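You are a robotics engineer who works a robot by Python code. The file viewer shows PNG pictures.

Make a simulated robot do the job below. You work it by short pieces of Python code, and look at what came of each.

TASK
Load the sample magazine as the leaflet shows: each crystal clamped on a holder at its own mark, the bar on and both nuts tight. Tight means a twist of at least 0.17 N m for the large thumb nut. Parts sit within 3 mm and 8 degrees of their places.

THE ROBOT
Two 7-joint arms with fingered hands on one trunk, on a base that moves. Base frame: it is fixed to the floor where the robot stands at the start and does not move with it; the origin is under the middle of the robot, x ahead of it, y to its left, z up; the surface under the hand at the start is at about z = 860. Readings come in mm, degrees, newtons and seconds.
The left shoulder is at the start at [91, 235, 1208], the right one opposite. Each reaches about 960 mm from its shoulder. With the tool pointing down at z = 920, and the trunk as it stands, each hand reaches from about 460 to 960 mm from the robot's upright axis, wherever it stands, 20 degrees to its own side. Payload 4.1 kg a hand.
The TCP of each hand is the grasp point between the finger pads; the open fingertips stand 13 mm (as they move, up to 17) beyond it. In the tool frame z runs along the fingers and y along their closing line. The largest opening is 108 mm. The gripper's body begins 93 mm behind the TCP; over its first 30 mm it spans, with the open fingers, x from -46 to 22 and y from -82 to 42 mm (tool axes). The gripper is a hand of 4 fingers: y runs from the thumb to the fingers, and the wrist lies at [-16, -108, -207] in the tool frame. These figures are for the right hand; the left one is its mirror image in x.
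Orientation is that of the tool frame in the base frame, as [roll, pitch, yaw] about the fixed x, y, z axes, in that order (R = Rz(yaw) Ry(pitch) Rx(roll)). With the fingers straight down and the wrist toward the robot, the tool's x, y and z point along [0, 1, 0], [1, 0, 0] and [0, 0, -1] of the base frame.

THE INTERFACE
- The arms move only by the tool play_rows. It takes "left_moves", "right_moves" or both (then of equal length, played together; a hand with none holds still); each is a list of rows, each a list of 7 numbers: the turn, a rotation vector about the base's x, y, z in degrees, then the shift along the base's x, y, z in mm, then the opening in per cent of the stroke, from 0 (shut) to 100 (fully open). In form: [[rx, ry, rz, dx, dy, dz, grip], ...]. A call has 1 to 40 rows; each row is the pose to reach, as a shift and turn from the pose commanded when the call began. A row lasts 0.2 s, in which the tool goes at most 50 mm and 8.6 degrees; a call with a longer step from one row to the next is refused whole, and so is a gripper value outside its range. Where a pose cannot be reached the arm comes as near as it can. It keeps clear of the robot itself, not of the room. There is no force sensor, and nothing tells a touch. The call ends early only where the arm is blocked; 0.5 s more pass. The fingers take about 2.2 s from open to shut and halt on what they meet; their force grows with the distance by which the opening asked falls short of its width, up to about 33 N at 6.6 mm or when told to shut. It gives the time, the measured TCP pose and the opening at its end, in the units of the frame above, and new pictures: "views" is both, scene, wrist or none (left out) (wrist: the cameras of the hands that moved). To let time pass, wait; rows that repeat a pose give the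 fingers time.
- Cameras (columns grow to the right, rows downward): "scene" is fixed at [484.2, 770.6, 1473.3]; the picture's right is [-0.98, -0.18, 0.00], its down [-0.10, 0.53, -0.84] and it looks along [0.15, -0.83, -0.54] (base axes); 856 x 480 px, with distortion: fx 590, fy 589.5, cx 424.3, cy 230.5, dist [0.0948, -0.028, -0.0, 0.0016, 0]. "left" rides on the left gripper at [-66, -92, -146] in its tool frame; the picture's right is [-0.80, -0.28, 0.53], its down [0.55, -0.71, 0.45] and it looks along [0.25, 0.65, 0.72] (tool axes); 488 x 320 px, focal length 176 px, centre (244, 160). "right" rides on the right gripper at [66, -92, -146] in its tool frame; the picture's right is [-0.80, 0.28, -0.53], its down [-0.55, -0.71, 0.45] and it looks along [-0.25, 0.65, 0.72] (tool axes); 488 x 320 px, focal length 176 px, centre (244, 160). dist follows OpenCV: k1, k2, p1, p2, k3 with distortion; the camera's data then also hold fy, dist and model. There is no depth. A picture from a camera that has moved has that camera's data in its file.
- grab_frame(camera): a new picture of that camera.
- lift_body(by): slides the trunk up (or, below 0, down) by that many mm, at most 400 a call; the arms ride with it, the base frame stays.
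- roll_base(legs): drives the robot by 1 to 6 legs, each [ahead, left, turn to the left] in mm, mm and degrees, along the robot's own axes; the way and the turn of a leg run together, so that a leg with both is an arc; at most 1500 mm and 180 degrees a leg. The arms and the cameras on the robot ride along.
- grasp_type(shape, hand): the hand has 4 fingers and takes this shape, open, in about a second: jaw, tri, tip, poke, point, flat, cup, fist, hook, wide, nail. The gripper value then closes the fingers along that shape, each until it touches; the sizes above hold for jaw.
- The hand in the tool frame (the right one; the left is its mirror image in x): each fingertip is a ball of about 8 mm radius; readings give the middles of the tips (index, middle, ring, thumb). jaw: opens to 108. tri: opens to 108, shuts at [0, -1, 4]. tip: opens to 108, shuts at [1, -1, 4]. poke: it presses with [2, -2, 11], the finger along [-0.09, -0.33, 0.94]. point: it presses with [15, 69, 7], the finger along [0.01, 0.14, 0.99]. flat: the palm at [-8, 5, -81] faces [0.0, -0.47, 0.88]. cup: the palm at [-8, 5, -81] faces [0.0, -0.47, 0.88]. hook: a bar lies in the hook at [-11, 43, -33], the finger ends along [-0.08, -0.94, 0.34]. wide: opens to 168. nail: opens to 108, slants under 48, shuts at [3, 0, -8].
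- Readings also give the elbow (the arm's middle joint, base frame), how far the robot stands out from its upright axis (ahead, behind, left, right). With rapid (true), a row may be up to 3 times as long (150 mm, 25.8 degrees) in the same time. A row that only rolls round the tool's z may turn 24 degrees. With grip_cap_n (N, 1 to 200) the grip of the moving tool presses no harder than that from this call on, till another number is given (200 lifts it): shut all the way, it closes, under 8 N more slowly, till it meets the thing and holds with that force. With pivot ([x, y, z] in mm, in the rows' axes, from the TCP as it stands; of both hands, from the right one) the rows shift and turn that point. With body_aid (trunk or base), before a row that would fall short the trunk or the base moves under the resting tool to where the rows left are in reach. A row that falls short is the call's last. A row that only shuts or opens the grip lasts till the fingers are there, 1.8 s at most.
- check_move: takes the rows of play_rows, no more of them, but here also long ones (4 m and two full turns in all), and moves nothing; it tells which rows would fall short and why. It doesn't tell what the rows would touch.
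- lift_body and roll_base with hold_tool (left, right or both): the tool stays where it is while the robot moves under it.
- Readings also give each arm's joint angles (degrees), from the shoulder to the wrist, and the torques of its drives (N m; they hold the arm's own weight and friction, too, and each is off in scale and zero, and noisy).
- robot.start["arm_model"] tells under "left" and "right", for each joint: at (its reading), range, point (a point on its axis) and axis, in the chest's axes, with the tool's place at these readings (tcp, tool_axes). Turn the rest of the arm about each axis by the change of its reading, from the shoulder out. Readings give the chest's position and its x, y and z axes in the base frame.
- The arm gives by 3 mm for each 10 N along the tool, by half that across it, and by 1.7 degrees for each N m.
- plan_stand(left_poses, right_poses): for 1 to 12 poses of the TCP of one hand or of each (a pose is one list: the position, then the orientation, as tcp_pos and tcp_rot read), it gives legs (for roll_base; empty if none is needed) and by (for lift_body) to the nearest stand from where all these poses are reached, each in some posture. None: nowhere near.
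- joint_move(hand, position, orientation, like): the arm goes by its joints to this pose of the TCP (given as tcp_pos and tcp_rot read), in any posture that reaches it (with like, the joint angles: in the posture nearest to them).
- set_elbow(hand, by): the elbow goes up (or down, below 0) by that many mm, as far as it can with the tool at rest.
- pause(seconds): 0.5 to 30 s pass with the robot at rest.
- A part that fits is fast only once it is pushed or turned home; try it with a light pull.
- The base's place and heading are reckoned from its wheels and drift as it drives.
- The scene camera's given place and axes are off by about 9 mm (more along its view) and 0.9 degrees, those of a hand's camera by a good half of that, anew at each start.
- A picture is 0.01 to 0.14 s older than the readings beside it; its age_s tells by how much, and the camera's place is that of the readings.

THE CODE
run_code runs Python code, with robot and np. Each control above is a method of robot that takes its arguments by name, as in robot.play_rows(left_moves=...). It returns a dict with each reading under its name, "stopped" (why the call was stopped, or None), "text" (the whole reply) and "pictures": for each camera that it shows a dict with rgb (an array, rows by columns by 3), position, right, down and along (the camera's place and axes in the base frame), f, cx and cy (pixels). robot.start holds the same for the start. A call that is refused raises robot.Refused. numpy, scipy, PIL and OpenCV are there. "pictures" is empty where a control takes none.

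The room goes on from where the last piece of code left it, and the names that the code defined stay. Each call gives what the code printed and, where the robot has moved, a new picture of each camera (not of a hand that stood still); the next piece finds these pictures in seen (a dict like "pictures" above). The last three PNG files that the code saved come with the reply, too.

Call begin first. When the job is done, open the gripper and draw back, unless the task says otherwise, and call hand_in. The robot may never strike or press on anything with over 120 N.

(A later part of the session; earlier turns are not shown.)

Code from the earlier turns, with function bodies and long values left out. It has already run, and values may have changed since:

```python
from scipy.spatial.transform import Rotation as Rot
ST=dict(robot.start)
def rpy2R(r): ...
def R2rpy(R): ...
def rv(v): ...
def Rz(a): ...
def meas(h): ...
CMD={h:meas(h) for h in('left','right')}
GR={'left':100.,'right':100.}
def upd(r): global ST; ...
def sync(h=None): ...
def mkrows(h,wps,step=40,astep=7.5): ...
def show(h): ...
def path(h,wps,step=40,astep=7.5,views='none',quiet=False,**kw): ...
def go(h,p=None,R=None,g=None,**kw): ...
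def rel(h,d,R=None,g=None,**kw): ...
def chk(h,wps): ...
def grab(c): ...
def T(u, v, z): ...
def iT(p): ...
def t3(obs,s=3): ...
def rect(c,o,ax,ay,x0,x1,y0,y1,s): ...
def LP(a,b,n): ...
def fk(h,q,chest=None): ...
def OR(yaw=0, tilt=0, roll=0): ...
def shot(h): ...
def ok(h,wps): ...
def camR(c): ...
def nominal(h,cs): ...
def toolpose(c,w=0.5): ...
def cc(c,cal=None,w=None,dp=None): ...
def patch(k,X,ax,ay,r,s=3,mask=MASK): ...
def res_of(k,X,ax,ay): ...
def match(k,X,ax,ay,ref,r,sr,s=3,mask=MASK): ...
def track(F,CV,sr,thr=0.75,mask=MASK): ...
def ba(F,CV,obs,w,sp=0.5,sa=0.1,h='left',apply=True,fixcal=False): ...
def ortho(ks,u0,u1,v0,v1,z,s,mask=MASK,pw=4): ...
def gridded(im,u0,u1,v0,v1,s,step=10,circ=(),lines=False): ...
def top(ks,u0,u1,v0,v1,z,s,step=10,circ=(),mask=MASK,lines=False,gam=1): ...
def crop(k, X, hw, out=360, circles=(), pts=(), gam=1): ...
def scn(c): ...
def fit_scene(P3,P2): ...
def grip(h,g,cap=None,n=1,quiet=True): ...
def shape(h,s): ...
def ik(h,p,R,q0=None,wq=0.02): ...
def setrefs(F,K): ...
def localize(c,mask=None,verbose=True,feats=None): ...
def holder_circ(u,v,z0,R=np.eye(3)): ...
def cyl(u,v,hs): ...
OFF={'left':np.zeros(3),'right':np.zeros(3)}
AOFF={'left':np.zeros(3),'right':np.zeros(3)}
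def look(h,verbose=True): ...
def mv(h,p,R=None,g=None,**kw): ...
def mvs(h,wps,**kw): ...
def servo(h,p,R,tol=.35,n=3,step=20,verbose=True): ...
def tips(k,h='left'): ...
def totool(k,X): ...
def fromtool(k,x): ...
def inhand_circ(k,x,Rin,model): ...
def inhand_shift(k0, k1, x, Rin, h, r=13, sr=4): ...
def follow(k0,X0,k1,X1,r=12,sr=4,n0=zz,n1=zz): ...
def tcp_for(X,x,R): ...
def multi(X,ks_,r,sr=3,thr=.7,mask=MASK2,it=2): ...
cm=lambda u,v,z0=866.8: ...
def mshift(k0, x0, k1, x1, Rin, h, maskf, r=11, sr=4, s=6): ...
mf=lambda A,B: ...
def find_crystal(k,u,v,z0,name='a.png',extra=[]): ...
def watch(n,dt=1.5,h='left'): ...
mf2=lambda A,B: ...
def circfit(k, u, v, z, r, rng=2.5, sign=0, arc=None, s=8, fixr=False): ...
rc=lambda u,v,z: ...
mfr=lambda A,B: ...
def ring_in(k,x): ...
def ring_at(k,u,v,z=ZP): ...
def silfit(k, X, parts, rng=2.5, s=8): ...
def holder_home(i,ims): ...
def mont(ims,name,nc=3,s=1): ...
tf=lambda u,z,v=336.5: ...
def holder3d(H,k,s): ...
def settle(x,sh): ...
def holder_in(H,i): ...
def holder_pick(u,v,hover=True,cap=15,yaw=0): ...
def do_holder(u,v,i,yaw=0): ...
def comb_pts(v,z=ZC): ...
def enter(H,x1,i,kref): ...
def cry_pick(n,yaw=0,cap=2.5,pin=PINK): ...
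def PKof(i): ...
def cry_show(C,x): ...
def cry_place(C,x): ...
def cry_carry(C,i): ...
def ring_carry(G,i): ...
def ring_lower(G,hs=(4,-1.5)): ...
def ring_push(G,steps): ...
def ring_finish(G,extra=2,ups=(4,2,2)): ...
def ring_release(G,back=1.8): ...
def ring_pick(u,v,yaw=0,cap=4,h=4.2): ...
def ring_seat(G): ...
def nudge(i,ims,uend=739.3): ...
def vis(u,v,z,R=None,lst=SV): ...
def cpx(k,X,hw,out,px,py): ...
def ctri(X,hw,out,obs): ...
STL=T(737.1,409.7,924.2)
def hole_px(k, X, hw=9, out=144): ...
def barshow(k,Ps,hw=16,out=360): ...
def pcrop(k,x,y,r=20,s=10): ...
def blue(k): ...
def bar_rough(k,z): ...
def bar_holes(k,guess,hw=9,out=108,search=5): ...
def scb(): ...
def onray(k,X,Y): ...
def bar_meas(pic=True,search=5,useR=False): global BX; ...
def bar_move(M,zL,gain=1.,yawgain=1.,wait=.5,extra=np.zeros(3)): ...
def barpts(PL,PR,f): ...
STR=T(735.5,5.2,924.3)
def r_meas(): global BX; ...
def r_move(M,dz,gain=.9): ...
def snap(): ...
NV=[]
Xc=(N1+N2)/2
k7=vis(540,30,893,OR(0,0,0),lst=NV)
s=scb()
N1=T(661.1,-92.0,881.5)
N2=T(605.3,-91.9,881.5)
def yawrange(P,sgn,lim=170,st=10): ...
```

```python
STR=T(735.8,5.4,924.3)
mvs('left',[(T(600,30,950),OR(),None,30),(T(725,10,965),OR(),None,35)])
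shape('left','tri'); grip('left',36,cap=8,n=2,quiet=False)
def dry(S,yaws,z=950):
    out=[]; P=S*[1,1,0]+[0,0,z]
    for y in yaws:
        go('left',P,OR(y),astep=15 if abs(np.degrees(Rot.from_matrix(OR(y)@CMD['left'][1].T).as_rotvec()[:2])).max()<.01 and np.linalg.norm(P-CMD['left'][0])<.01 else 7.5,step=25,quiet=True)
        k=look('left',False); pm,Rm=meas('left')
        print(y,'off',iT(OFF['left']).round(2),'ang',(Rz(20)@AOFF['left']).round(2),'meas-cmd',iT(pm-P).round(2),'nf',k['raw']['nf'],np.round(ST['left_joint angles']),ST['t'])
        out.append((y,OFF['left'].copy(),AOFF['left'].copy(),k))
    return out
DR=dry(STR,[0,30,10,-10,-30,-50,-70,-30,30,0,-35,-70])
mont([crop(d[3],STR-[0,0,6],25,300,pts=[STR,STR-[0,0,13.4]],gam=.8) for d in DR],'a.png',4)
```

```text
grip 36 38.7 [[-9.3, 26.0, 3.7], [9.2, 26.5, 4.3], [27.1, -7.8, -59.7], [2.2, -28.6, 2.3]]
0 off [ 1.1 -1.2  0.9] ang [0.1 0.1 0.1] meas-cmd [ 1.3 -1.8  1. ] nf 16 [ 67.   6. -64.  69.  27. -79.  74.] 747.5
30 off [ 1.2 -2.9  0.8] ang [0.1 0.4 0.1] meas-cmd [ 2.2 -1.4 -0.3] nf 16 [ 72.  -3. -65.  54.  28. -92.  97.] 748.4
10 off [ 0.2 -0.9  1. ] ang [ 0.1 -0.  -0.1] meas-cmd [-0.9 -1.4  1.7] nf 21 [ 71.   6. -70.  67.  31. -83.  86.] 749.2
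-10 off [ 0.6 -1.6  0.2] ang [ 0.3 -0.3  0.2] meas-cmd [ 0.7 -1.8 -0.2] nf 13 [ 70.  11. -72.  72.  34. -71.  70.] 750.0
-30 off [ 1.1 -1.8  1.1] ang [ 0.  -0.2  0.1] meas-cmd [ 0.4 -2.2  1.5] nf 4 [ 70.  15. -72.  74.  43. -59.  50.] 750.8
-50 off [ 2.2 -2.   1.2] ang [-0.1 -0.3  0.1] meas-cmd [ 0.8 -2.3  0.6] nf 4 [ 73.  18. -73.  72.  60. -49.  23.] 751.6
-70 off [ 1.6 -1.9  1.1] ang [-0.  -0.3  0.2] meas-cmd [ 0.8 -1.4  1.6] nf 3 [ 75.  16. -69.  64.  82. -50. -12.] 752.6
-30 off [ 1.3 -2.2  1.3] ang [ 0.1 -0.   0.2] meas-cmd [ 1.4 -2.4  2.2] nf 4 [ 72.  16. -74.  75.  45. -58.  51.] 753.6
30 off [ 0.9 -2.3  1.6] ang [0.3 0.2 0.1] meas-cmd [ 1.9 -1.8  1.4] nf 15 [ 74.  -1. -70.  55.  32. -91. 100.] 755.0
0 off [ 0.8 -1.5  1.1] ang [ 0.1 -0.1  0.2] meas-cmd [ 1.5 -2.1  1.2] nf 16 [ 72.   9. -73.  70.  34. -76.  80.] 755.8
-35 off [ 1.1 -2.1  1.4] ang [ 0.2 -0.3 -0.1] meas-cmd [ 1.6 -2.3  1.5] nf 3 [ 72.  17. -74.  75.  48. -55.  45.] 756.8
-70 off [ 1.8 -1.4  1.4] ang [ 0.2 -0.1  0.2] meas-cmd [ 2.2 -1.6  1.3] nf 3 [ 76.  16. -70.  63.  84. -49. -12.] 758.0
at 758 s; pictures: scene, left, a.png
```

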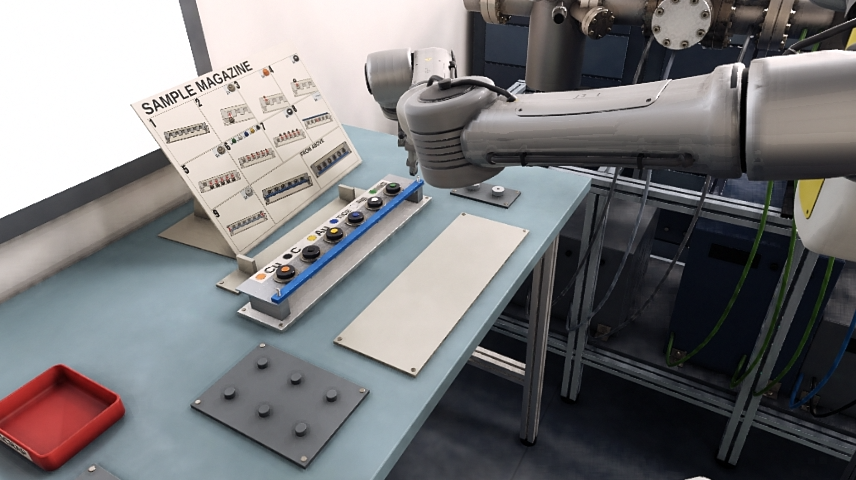

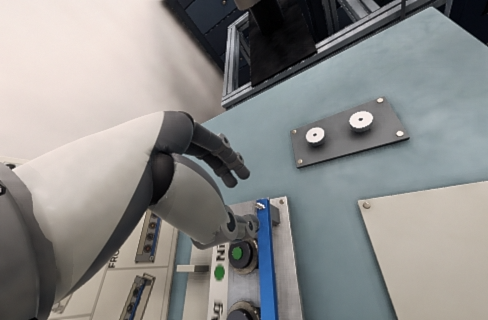

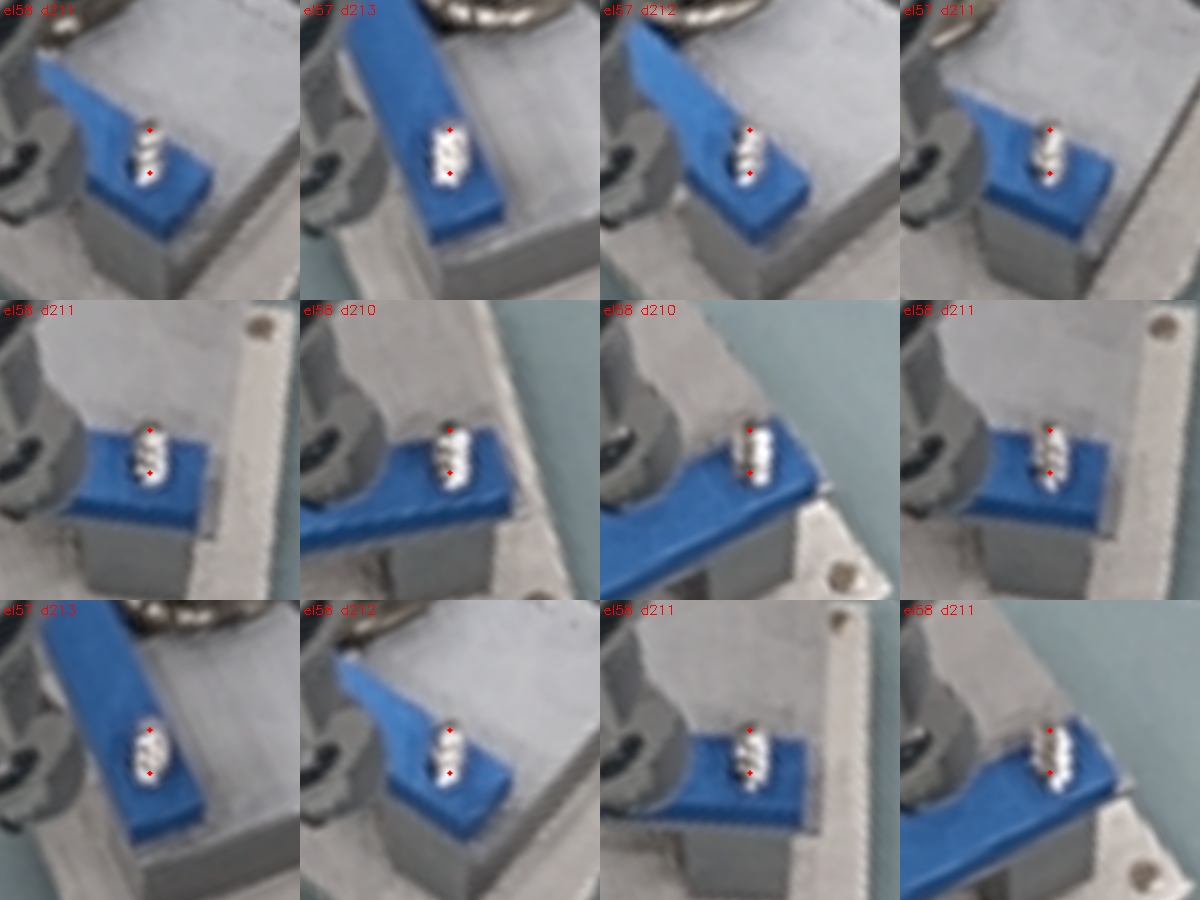

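```python
NM=[(0,12),(-10,12),(0,2.5)]   # heights from the nut's top
def nut_top(k,X,arc=(150,110)):
    q=iT(X); a=circfit(k,q[0],q[1],q[2],12.15,sign=-1,arc=arc,fixr=True); return T(a[0],a[1],q[2]),a[3]
def nut_pick(N,pin=np.array([.3,0,-.7]),cap=8):
    q=iT(N); R=OR(0)
    mvs('left',[(None,R),(T(q[0],q[1]+30,940),R,None,35),(T(q[0],q[1],910),R,None,20)],astep=7.5); k=look('left',False)
    k=servo('left',tcp_for(N+[0,0,16],pin,R),R,n=1,step=10,verbose=False); Y,e=nut_top(k,N,None); print(iT(Y),e)
    for j in range(3):
        mv('left',tcp_for(Y,pin,R),R,step=6); ka=look('left',False); Y1,e=nut_top(ka,Y,(230,100)); x0=totool(ka,Y1); print(' rel',x0.round(2),e,iT(Y1))
        if np.abs(x0-pin).max()<.7: break
    grip('left',0,cap=cap,n=3,quiet=False); kb=look('left',False)
    rel('left',[0,0,6],step=6,quiet=True); kc=look('left',False); print(ST['left_fingertips'],ST['left_opening']); s=scb()
    Rin=ka['tR'].T
    ims=[crop(k_,fromtool(k_,x0)-[0,0,4],24,400,inhand_circ(k_,x0,Rin,NM),gam=.9) for k_ in (ka,kb,kc)]
    return dict(x0=x0,Rin=Rin,ka=ka,kb=kb,kc=kc,ims=ims)
NU=nut_pick(N2); mont(NU['ims'],'a.png',3)
```

```text
[605.4 -92.5 881.5] 0.07
 rel [ 0.2 -0.4 -1. ] 0.23 [605.3 -92.3 881.5]
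grip 0 19.6 [[-8.6, 14.0, 3.9], [9.3, 15.7, 4.7], [27.3, -7.0, -66.3], [1.0, -19.0, 2.9]]
[[-8.6, 14.0, 3.9], [9.3, 15.7, 4.7], [27.3, -5.0, -70.0], [1.0, -19.0, 2.9]] 19.7
at 767 s; pictures: scene, left, a.png
```

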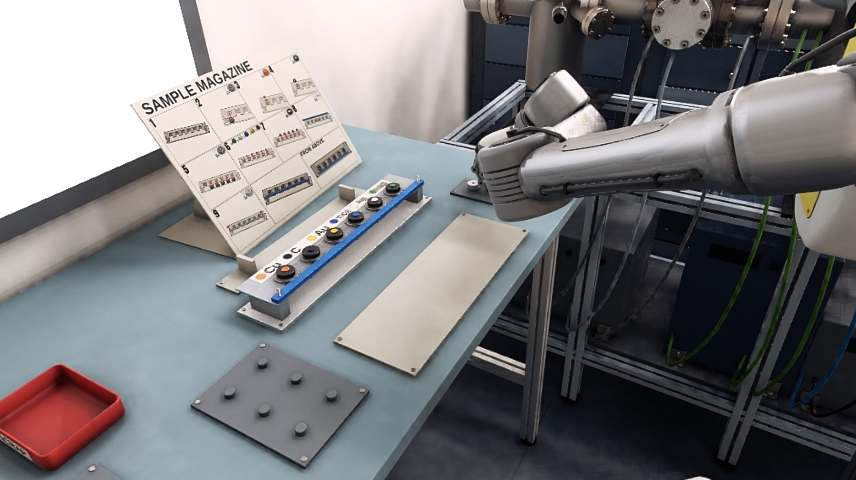

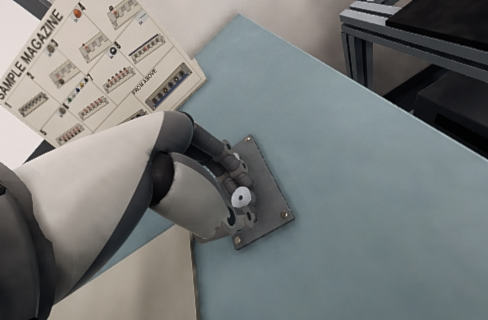

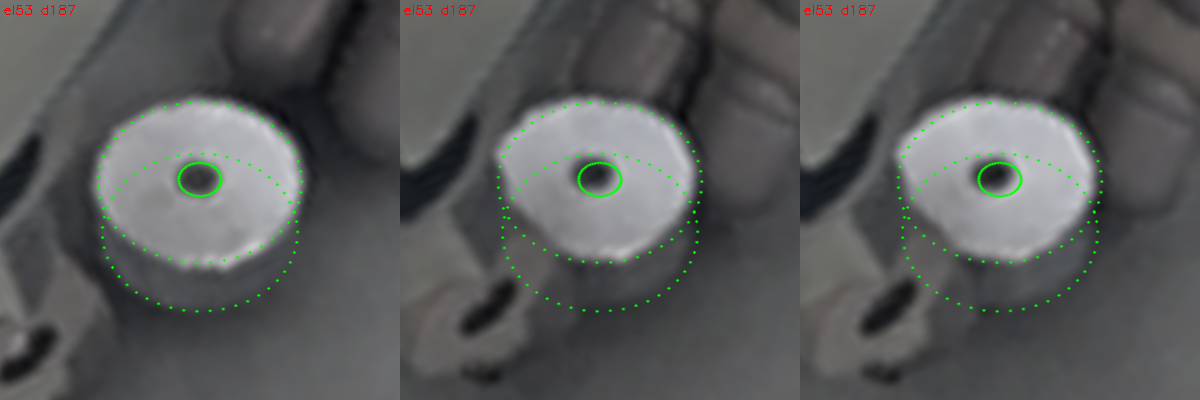

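```python
def nut_inhand(k,x,Rin):
    X=fromtool(k,x); q=iT(X)
    a=circfit(k,q[0],q[1],q[2],2.3,rng=1.6,sign=1)
    Y=T(a[0],a[1],q[2]); return totool(k,Y),a
def nut_carry(NU,S,yaw,via):
    R=Rz(yaw)@NU['Rin'].T; NU['R']=R; NU['S']=S; NU['yaw']=yaw
    x,a=nut_inhand(NU['kc'],NU['x0'],NU['Rin']); print('in hand',x.round(2),a)
    p=iT(meas('left')[0])
    mvs('left',[(T(p[0],p[1],p[2]+25),None,None,12)]+[(w,None,None,30) for w in via]+[(tcp_for(S+[0,0,32],x,R),R,None,20)],astep=6)
    k=look('left',False); x,a=nut_inhand(k,x,NU['Rin']); print('in hand',x.round(2),a,iT(fromtool(k,x)-S)); ims=[crop(k,S+[0,0,14],30,400,inhand_circ(k,x,NU['Rin'],NM),pts=[S,S-[0,0,13.4]])]
    for j in range(3):
        mv('left',tcp_for(S+[0,0,14.7+2.5],x,R),R,step=6); k=look('left',False); x,a=nut_inhand(k,x,NU['Rin']); e=iT(fromtool(k,x)-S); print('in hand',x.round(2),a,e.round(2))
        if np.hypot(e[0],e[1])<.35: break
    NU['x']=x; s=scb(); ims+=[crop(k,S+[0,0,8],24,400,inhand_circ(k,x,NU['Rin'],NM),pts=[S,S-[0,0,13.4]]),crop(s,S+[0,0,5],30,400,gam=.8)]
    mont(ims,'a.png',3)
nut_carry(NU,STR,30,[T(660,-50,955)])
```

```text
in hand [ 1.3 -0.3 -1. ] (np.float64(604.73), np.float64(-91.75), np.float64(2.45), 0.08)
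in hand [ 1.2 -0.2 -1. ] (np.float64(736.88), np.float64(4.26), np.float64(2.39), 0.07) [ 1.1 -1.1 31.7]
in hand [ 1.2 -0.3 -1. ] (np.float64(735.01), np.float64(6.09), np.float64(2.43), 0.06) [-0.8  0.7 17.1]
in hand [ 1.2 -0.3 -1. ] (np.float64(736.41), np.float64(5.09), np.float64(2.37), 0.07) [ 0.6 -0.3 16.7]
in hand [ 1.1 -0.3 -1. ] (np.float64(736.01), np.float64(4.93), np.float64(2.37), 0.09) [ 0.2 -0.5 17.7]
at 772 s; pictures: scene, left, a.png
```

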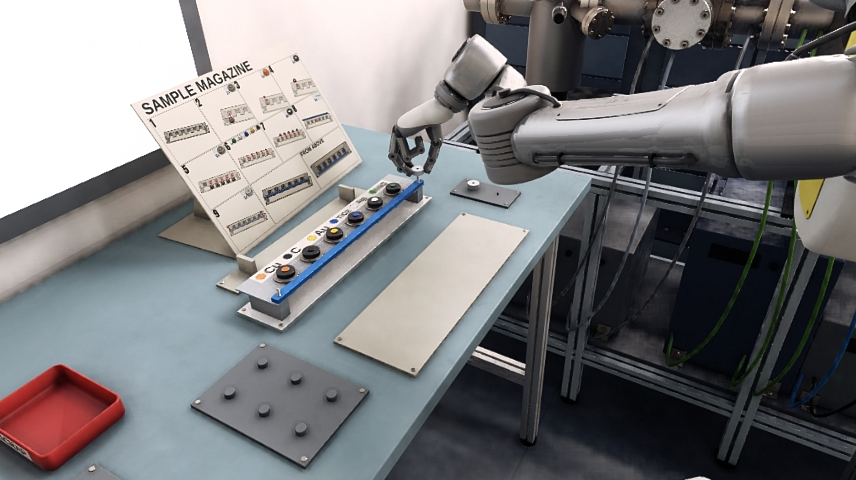

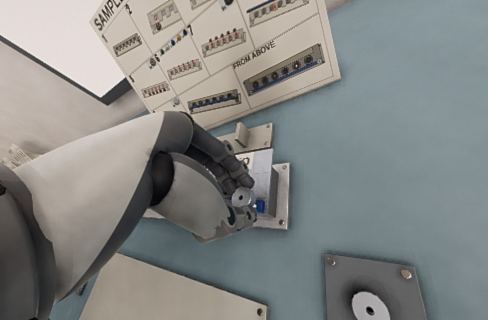

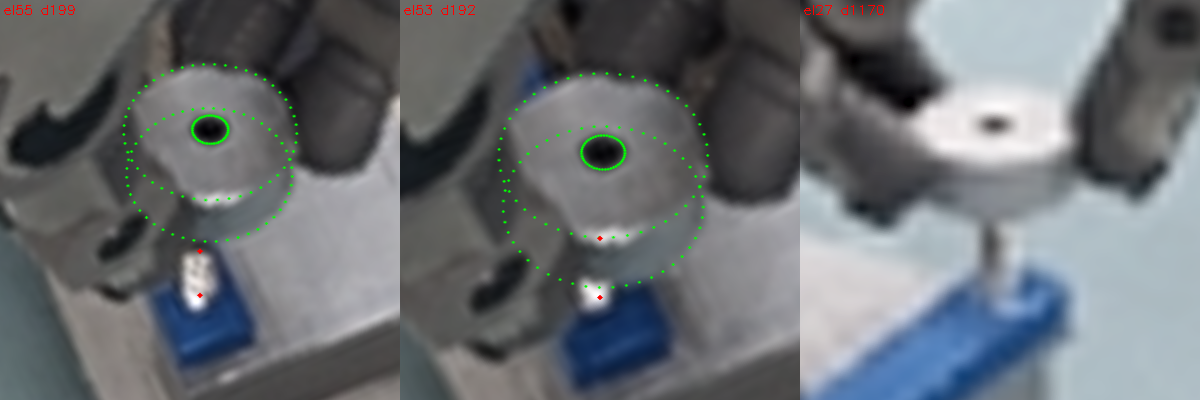

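```python
def nut_ob(NU,ims=None,tag=''):
    S=NU['S']; k=look('left',False); x,a=nut_inhand(k,NU['x'],NU['Rin'])
    print(tag,'tcp',iT(k['tp']-S).round(2),'off',iT(OFF['left']).round(2),'hole in hand',x.round(2),'nut',iT(fromtool(k,x)-S).round(2),'open',ST['left_opening'],'nf',k['raw']['nf'])
    if ims is not None:
        s=scb(); ims.append([crop(k,S+[0,0,6],24,300,pts=[S,S-[0,0,13.4]]),crop(s,S+[0,0,3],24,300,gam=.8)])
    return k
def m2(ims,name='a.png'): mont([a[0] for a in ims]+[a[1] for a in ims],name,len(ims))
ims=[]
rel('left',T(-.8,.2,-1.5),quiet=True); nut_ob(NU,ims)
for j in range(3):
    rel('left',T(0,0,-1.5),quiet=True); nut_ob(NU,ims)
m2(ims)
```

```text
tcp [ 0.2 -0.3 15.1] off [ 1.  -1.8  0.8] hole in hand [ 1.4 -0.8 -1. ] nut [-1.2  0.6 16.1] open 18.5 nf 15
 tcp [ 0.  -0.7 13.6] off [ 0.8 -2.2  0.8] hole in hand [ 1.3 -0.9 -1. ] nut [-1.4 -0.  14.6] open 17.0 nf 15
 tcp [-0.1 -0.1 12.7] off [ 0.7 -1.6  1.4] hole in hand [ 1.1 -0.9 -1. ] nut [-1.4  0.4 13.7] open 16.3 nf 15
 tcp [-0.3 -0.3 11.6] off [ 0.4 -1.8  1.8] hole in hand [ 1.1 -0.5 -1. ] nut [-1.4  0.4 12.6] open 16.8 nf 15
at 776 s; pictures: scene, left, a.png
```

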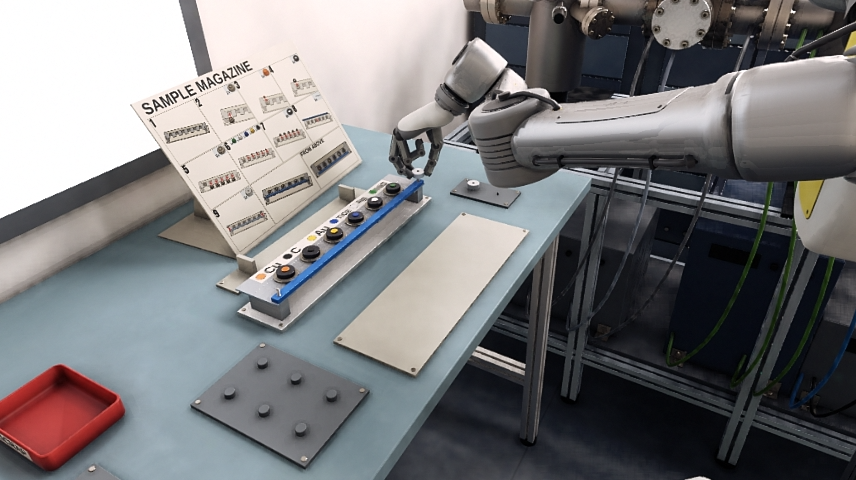

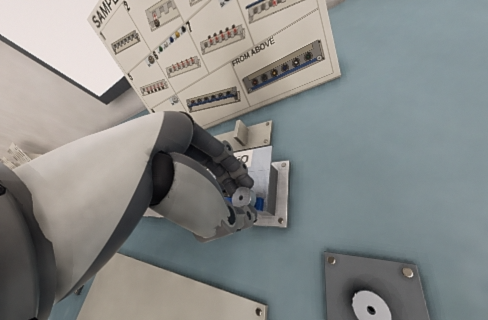

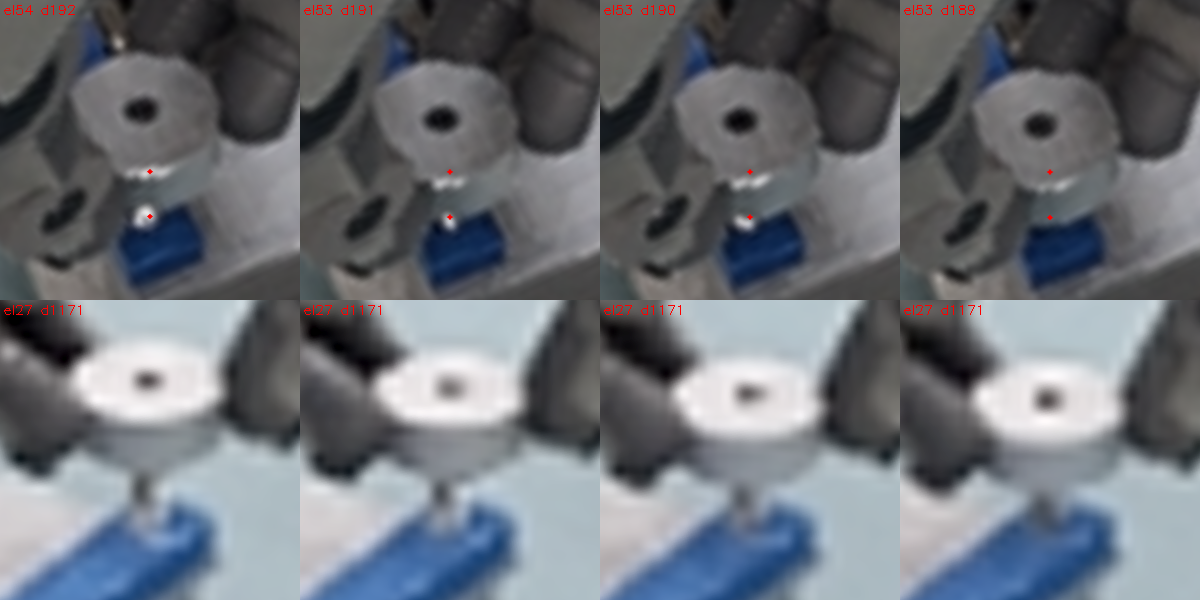

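```python
ims=[]
rel('left',T(.6,0,-1.2),quiet=True); k=nut_ob(NU,ims); print(ST['left_fingertips'])
def twist(deg,dz=0,astep=12,g=None):
    p,R=CMD['left']; n=int(np.ceil(abs(deg)/astep)); rows=[]
    for i in range(1,n+1): rows.append([0,0,deg*i/n,0,0,dz*i/n,float(GR['left'] if g is None else g)])
    r=upd(robot.play_rows(left_moves=rows))
    if g is not None: GR['left']=g
    if r['stopped']: print('STOPPED',r['stopped']); sync('left')
    else: CMD['left']=(p+[0,0,dz],Rz(deg)@R)
    return r
twist(-33,astep=8); k=nut_ob(NU,ims,'-33'); print(ST['left_fingertips'])
twist(-33,astep=8); k=nut_ob(NU,ims,'-66'); print(ST['left_fingertips'])
twist(-34,astep=8); k=nut_ob(NU,ims,'-100'); print(ST['left_fingertips'])
m2(ims)
```

```text
tcp [ 0.3 -0.3 10.1] off [ 0.5 -1.8  1.5] hole in hand [ 1.1 -0.7 -1. ] nut [-0.8  0.4 11.1] open 16.5 nf 15
[[-8.8, 13.9, 4.6], [9.4, 16.0, 4.8], [26.8, -4.0, -71.0], [1.2, -19.7, 3.0]]
-33 tcp [0.2 0.6 9.8] off [ 0.3 -0.9  1.2] hole in hand [ 1.1 -0.4 -1. ] nut [-0.2  1.7 10.8] open 16.8 nf 18
[[-8.8, 13.9, 4.6], [9.4, 16.3, 4.4], [26.8, -4.0, -71.0], [1.2, -19.7, 3.0]]
-66 tcp [-0.1  0.1  9.7] off [ 0.1 -1.4  1.1] hole in hand [ 0.8 -0.3 -1. ] nut [ 0.2  0.9 10.8] open 17.4 nf 2
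[[-10.4, 12.9, 3.6], [9.2, 15.8, 3.8], [26.8, -4.0, -71.0], [1.2, -19.7, 3.0]]
-100 tcp [ 0.4  0.3 10. ] off [ 0.6 -1.2  1.4] hole in hand [ 0.6 -0.4 -1. ] nut [ 0.8  0.8 11. ] open 17.6 nf 2
[[-9.7, 13.9, 4.7], [8.8, 15.9, 2.9], [26.8, -4.0, -71.0], [1.2, -19.7, 3.0]]
at 781 s; pictures: scene, left, a.png
```

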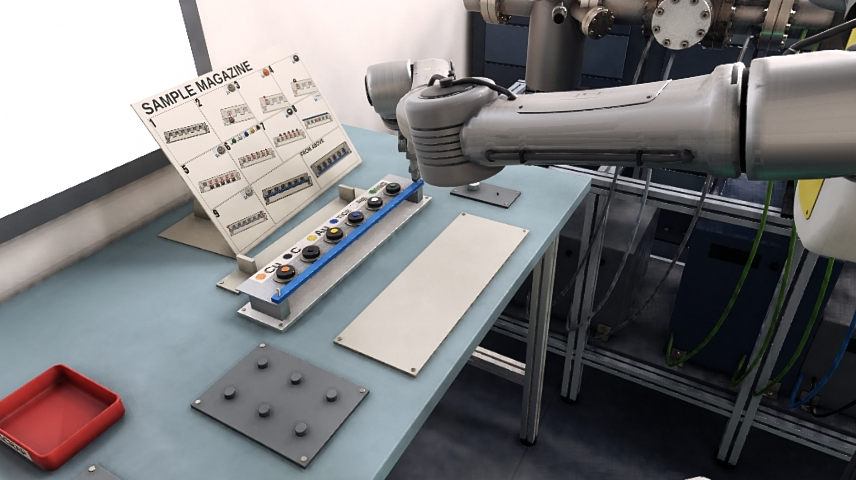

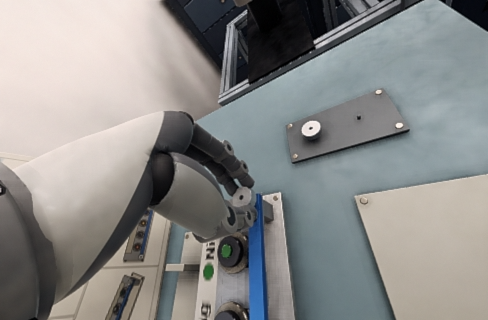

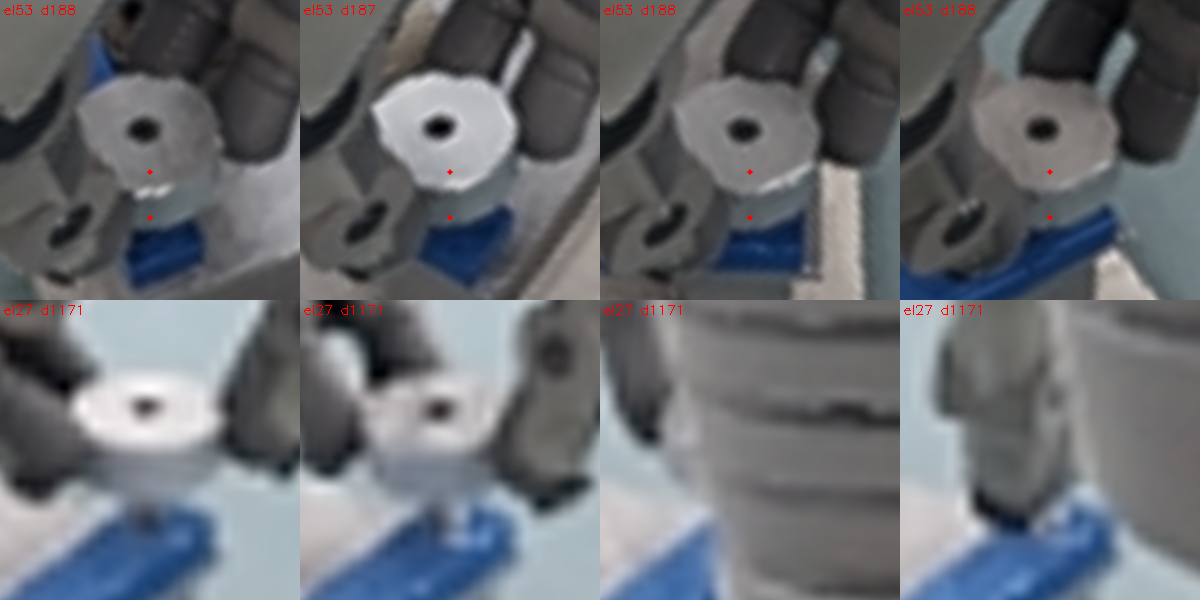

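```python
ims=[]
rel('left',T(-.6,-.5,-1.2),quiet=True); k=nut_ob(NU,ims)
for j in range(3):
    if OFF['left'][2]>3: break
    rel('left',T(0,0,-1.2),quiet=True); k=nut_ob(NU,ims); print(ST['left_fingertips'])
m2(ims)
mont([crop(k,N2-[0,0,12],20,400,gam=.8),crop(k,N1-[0,0,8],20,400,gam=.8),crop(scb(),N2-[0,0,12],25,400)],'b.png',3)
```

```text
tcp [ 0.1 -0.5  9.1] off [ 0.9 -1.4  1.7] hole in hand [ 0.7 -0.3 -1. ] nut [ 0.7  0.1 10.1] open 17.5 nf 2
 tcp [-0.1 -0.6  7.6] off [ 0.6 -1.6  1.4] hole in hand [ 0.5 -0.5 -1. ] nut [0.1 0.  8.6] open 17.5 nf 3
[[-9.9, 13.5, 4.2], [8.7, 15.5, 5.3], [26.8, -4.0, -71.0], [1.2, -19.7, 3.0]]
 tcp [-0.6 -0.6  5.8] off [ 0.1 -1.6  0.9] hole in hand [ 0.1 -0.8 -1. ] nut [-0.8  0.3  6.9] open 16.9 nf 2
[[-9.9, 13.5, 4.2], [8.9, 14.3, 3.9], [26.8, -4.0, -71.0], [1.2, -19.7, 3.0]]
 tcp [-0.4 -0.5  5.7] off [ 0.4 -1.5  1.9] hole in hand [ 0.  -0.8 -1. ] nut [-0.6  0.2  6.7] open 16.9 nf 3
[[-9.9, 13.5, 4.2], [8.9, 14.3, 3.9], [26.8, -4.0, -71.0], [1.2, -19.7, 3.0]]
at 784 s; pictures: scene, left, a.png, b.png
```

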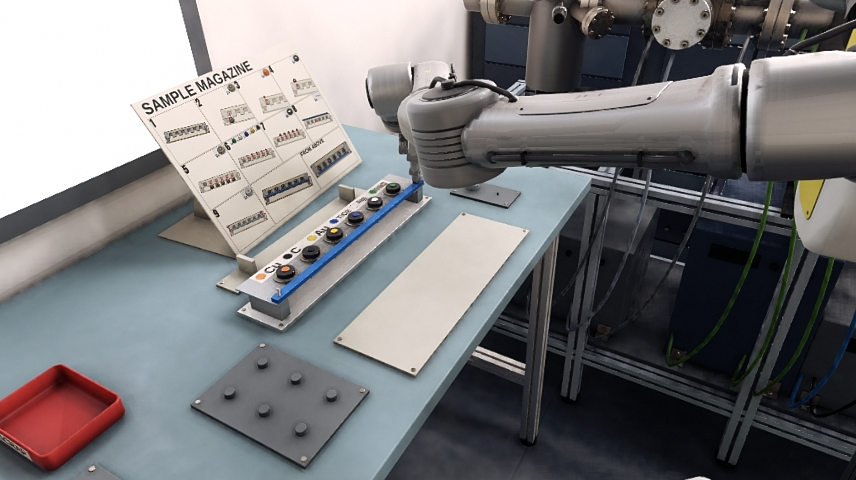

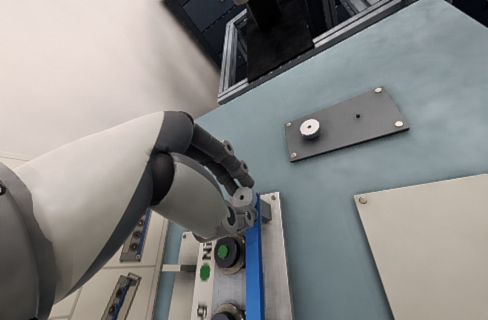

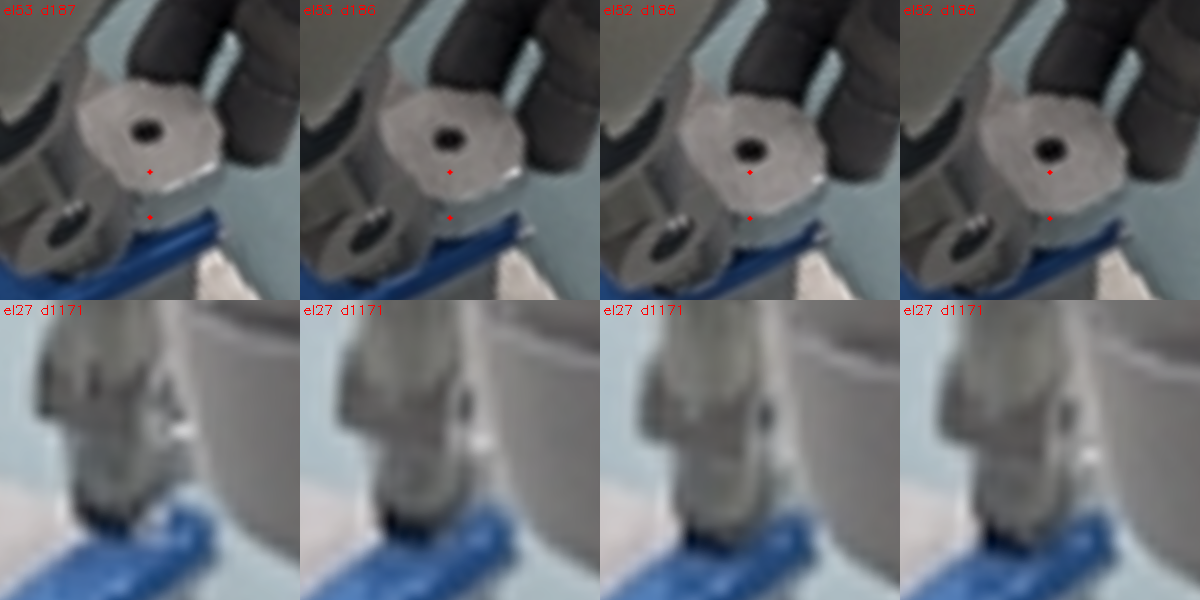

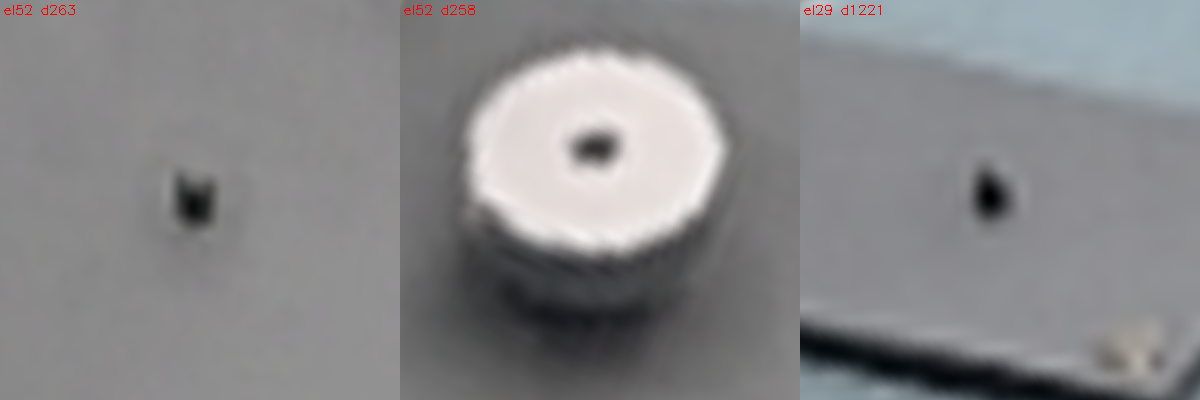

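```python
ims=[]
for j in range(2):
    if OFF['left'][2]>2.8: break
    rel('left',T(0,0,-1.2),quiet=True); k=nut_ob(NU,ims); print(ST['left_fingertips'])
m2(ims)
```

```text
tcp [-0.4 -0.6  5.4] off [ 0.3 -1.6  2.8] hole in hand [ 0.4 -0.5 -1. ] nut [-0.2  0.1  6.4] open 17.9 nf 3
[[-9.8, 13.6, 3.8], [8.9, 14.3, 3.9], [26.8, -4.0, -71.0], [1.2, -19.7, 3.0]]
 tcp [-0.4 -0.7  5. ] off [ 0.4 -1.7  3.6] hole in hand [ 0.6 -0.4 -1. ] nut [ 0.  -0.1  6. ] open 18.0 nf 3
[[-9.8, 13.6, 3.8], [8.9, 14.3, 3.9], [26.8, -4.0, -71.0], [1.2, -19.7, 3.0]]
at 785 s; pictures: scene, a.png
```

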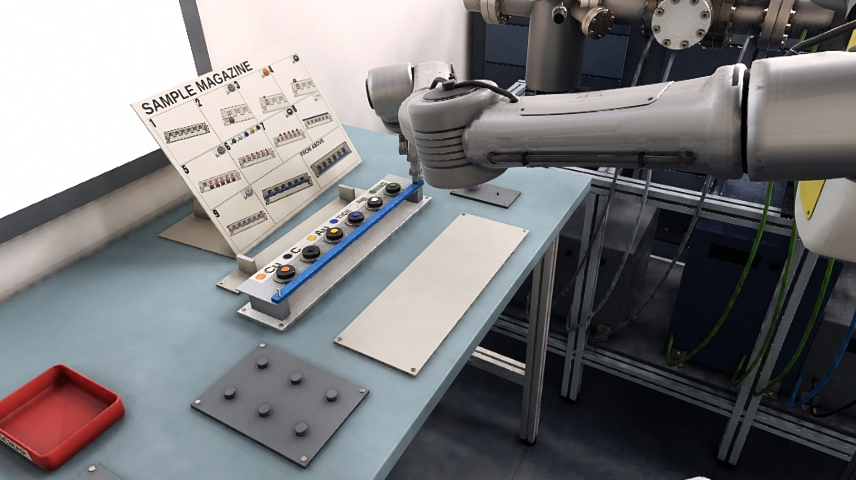

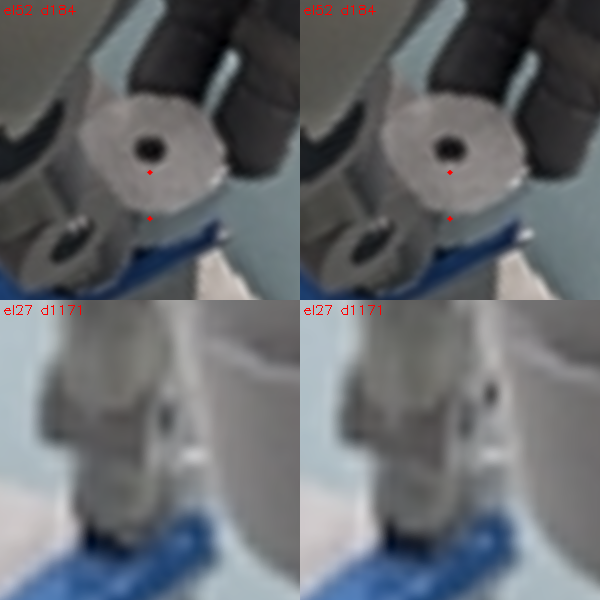

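```python
def nut_h(k,S,h):
    X=S+[0,0,h]; q=iT(X); a=circfit(k,q[0],q[1],q[2],12.15,rng=2.5,sign=-1,arc=(200,100),fixr=True); b=circfit(k,a[0],a[1],q[2],2.3,rng=1.6,sign=1)
    Y=T(b[0],b[1],q[2]); o=k['position']; d=Y-o; t=((S-o)[:2]@d[:2])/(d[:2]@d[:2]); P=o+t*d
    return P[2]-S[2], float(np.cross(np.r_[d[:2],0]/np.linalg.norm(d[:2]),P-S)[2])
XN=np.array([.6,-.5,-1.0])
def npose(S,h,yaw,off,x=None): 
    R=OR(yaw); return S+[0,0,h]-R@(XN if x is None else x)-off,R
def cur_yaw(): return np.degrees(Rot.from_matrix(CMD['left'][1]@OR(0).T).as_rotvec()[2])
def nut_cycle(NU,y0,y1,cap=8,pre=1.0,pitch=1.0,ims=None,gopen=31):
    S=NU['S']; off=NU['off']
    if GR['left']<20:
        rel('left',[0,0,NU.get('pre',0)],quiet=True) if NU.get('pre',0)>1.2 else None
        grip('left',gopen)
    twist(y0-cur_yaw(),astep=18)
    p,R=npose(S,NU['h'],y0,off); go('left',p,R,quiet=True)
    k=look('left',False); h,lat=nut_h(k,S,NU['h']); x=totool(k,S+[0,0,h]); s=scb()
    if ims is not None: ims.append([crop(k,S+[0,0,2],24,300,[(S+[0,0,h],12)],pts=[S+[0,0,h]]),crop(s,S+[0,0,-3],24,300,gam=.8)])
    if abs(h-NU['h'])<2: NU['h']=h
    grip('left',0,cap=cap,n=1); o1=ST['left_opening']
    n=int(np.ceil(abs(y1-y0)/8.3)); wps=[]
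    for i in range(1,n+1):
        y=y0+(y1-y0)*i/n; wps.append(npose(S,NU['h']-pre*min(1,i/2)-pitch*(y0-y)/360,y,off))
    r=path('left',wps,astep=8.5,quiet=True); NU['pre']=pre; NU['turn']=NU.get('turn',0)+y0-y1
    k2=look('left',False); ae=(Rz(20)@AOFF['left'])
    print('t %.0f h %.2f lat %.2f x %s | turn %d open %.1f %.1f yawerr %.2f off %s'%(ST['t'],h,lat,x.round(1),NU['turn'],o1,ST['left_opening'],ae[2],iT(OFF['left']).round(1)),[f[:2] for i,f in enumerate(ST['left_fingertips']) if i!=2])
    NU.setdefault('log',[]).append((NU['turn']-(y0-y1),h)); return r['stopped']
NU['off']=T(.6,-1.6,1.2); NU['h']=6.7; NU['pre']=2.3; NU['turn']=0
ims=[]
for j in range(4):
    if nut_cycle(NU,30,-70,ims=ims): break
m2(ims)
```

```text
t 796 h 5.90 lat 0.08 x [ 0.8 -0.7 -0.2] | turn 100 open 17.0 17.1 yawerr 0.34 off [ 0.9 -1.9  2.2] [[-10.4, 13.3], [9.6, 14.4], [0.9, -20.0]]
t 804 h 5.93 lat 0.16 x [ 1.3  0.1 -0.6] | turn 200 open 16.0 16.3 yawerr 0.14 off [ 1.  -1.8  1.8] [[-9.2, 13.2], [9.4, 14.3], [0.9, -19.2]]
t 814 h 5.81 lat 0.22 x [ 0.4 -0.9 -0.9] | turn 300 open 17.3 17.9 yawerr -0.04 off [ 1.4 -1.2  1. ] [[-10.6, 13.2], [9.7, 14.2], [1.1, -19.2]]
t 822 h 5.43 lat 0.33 x [ 0.4  0.1 -0.4] | turn 400 open 17.8 17.8 yawerr 0.30 off [ 0.9 -0.9  1.5] [[-8.5, 13.6], [10.0, 15.8], [1.3, -17.7]]
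at 822 s; pictures: scene, a.png
```

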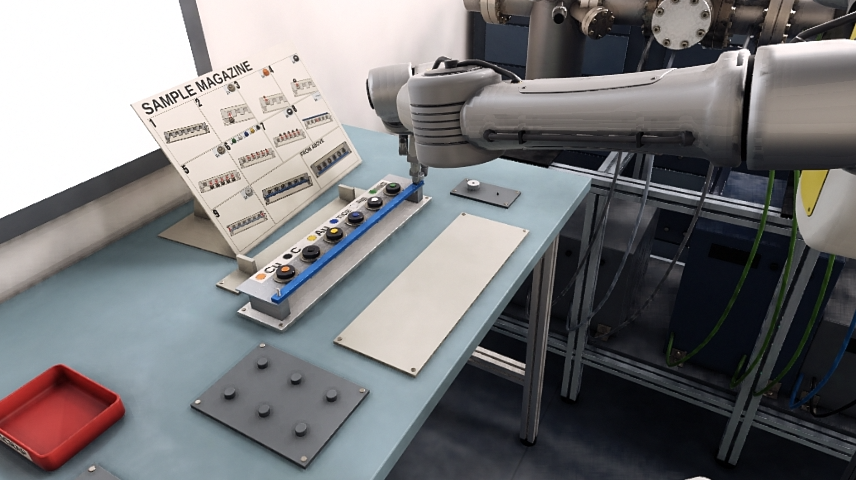

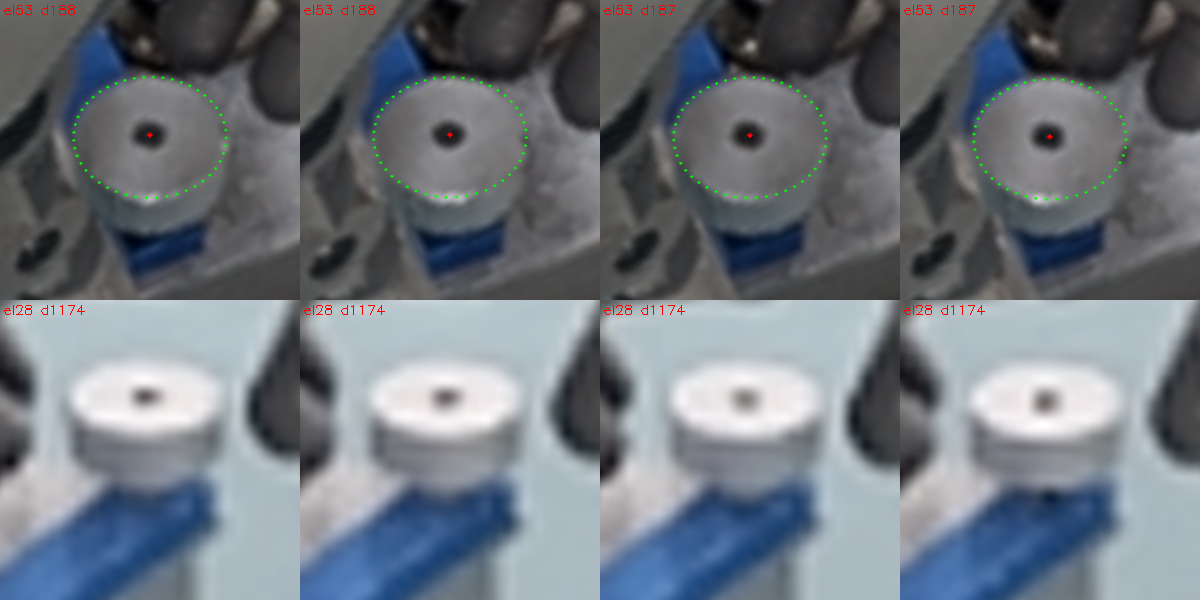

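```python
ims=[]; print(ST['left_joint angles'],ST['left_elbow'])
for j in range(6):
    if nut_cycle(NU,30,-70,ims=ims,pitch=.8): break
    if abs((Rz(20)@AOFF['left'])[2])>1: break
print(ST['left_joint angles'],ST['left_elbow'])
m2(ims)
```

```text
[78.7, 16.4, -80.6, 61.6, 92.1, -41.5, -13.5] [559.7, 167.7, 1217.9]
t 831 h 5.31 lat 0.26 x [ 1.1  0.6 -0.3] | turn 500 open 19.0 18.8 yawerr 0.22 off [ 0.5 -1.2  1.7] [[-10.4, 14.2], [9.6, 15.5], [0.9, -18.9]]
t 839 h 5.25 lat 0.05 x [ 1.2  0.1 -0.4] | turn 600 open 19.5 18.1 yawerr -0.04 off [ 0.8 -1.   1.8] [[-9.4, 14.0], [10.5, 13.6], [0.9, -19.4]]
t 847 h 5.00 lat -0.01 x [ 1.2  0.1 -0.6] | turn 700 open 17.0 16.9 yawerr 0.09 off [ 0.8 -1.3  1.8] [[-8.6, 14.8], [9.2, 14.8], [0.4, -19.0]]
t 856 h 4.84 lat 0.13 x [ 1.   0.  -0.7] | turn 800 open 18.6 16.1 yawerr 0.31 off [ 1.  -1.8  2.2] [[-9.9, 13.2], [9.1, 13.7], [1.2, -18.7]]
t 864 h 4.66 lat -0.02 x [ 1.4 -0.1 -0.8] | turn 900 open 17.2 18.6 yawerr 0.23 off [ 1.2 -1.9  1.4] [[-8.7, 12.8], [9.9, 14.2], [1.1, -19.5]]
t 872 h 4.47 lat -0.05 x [ 1.3 -0.3 -0.2] | turn 1000 open 19.1 18.3 yawerr -0.02 off [ 1.1 -1.1  1.5] [[-10.3, 12.8], [9.3, 15.1], [0.8, -19.3]]
[80.9, 16.6, -84.6, 61.5, 96.4, -38.9, -14.4] [560.7, 162.8, 1231.6]
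at 872 s; pictures: scene, a.png
```

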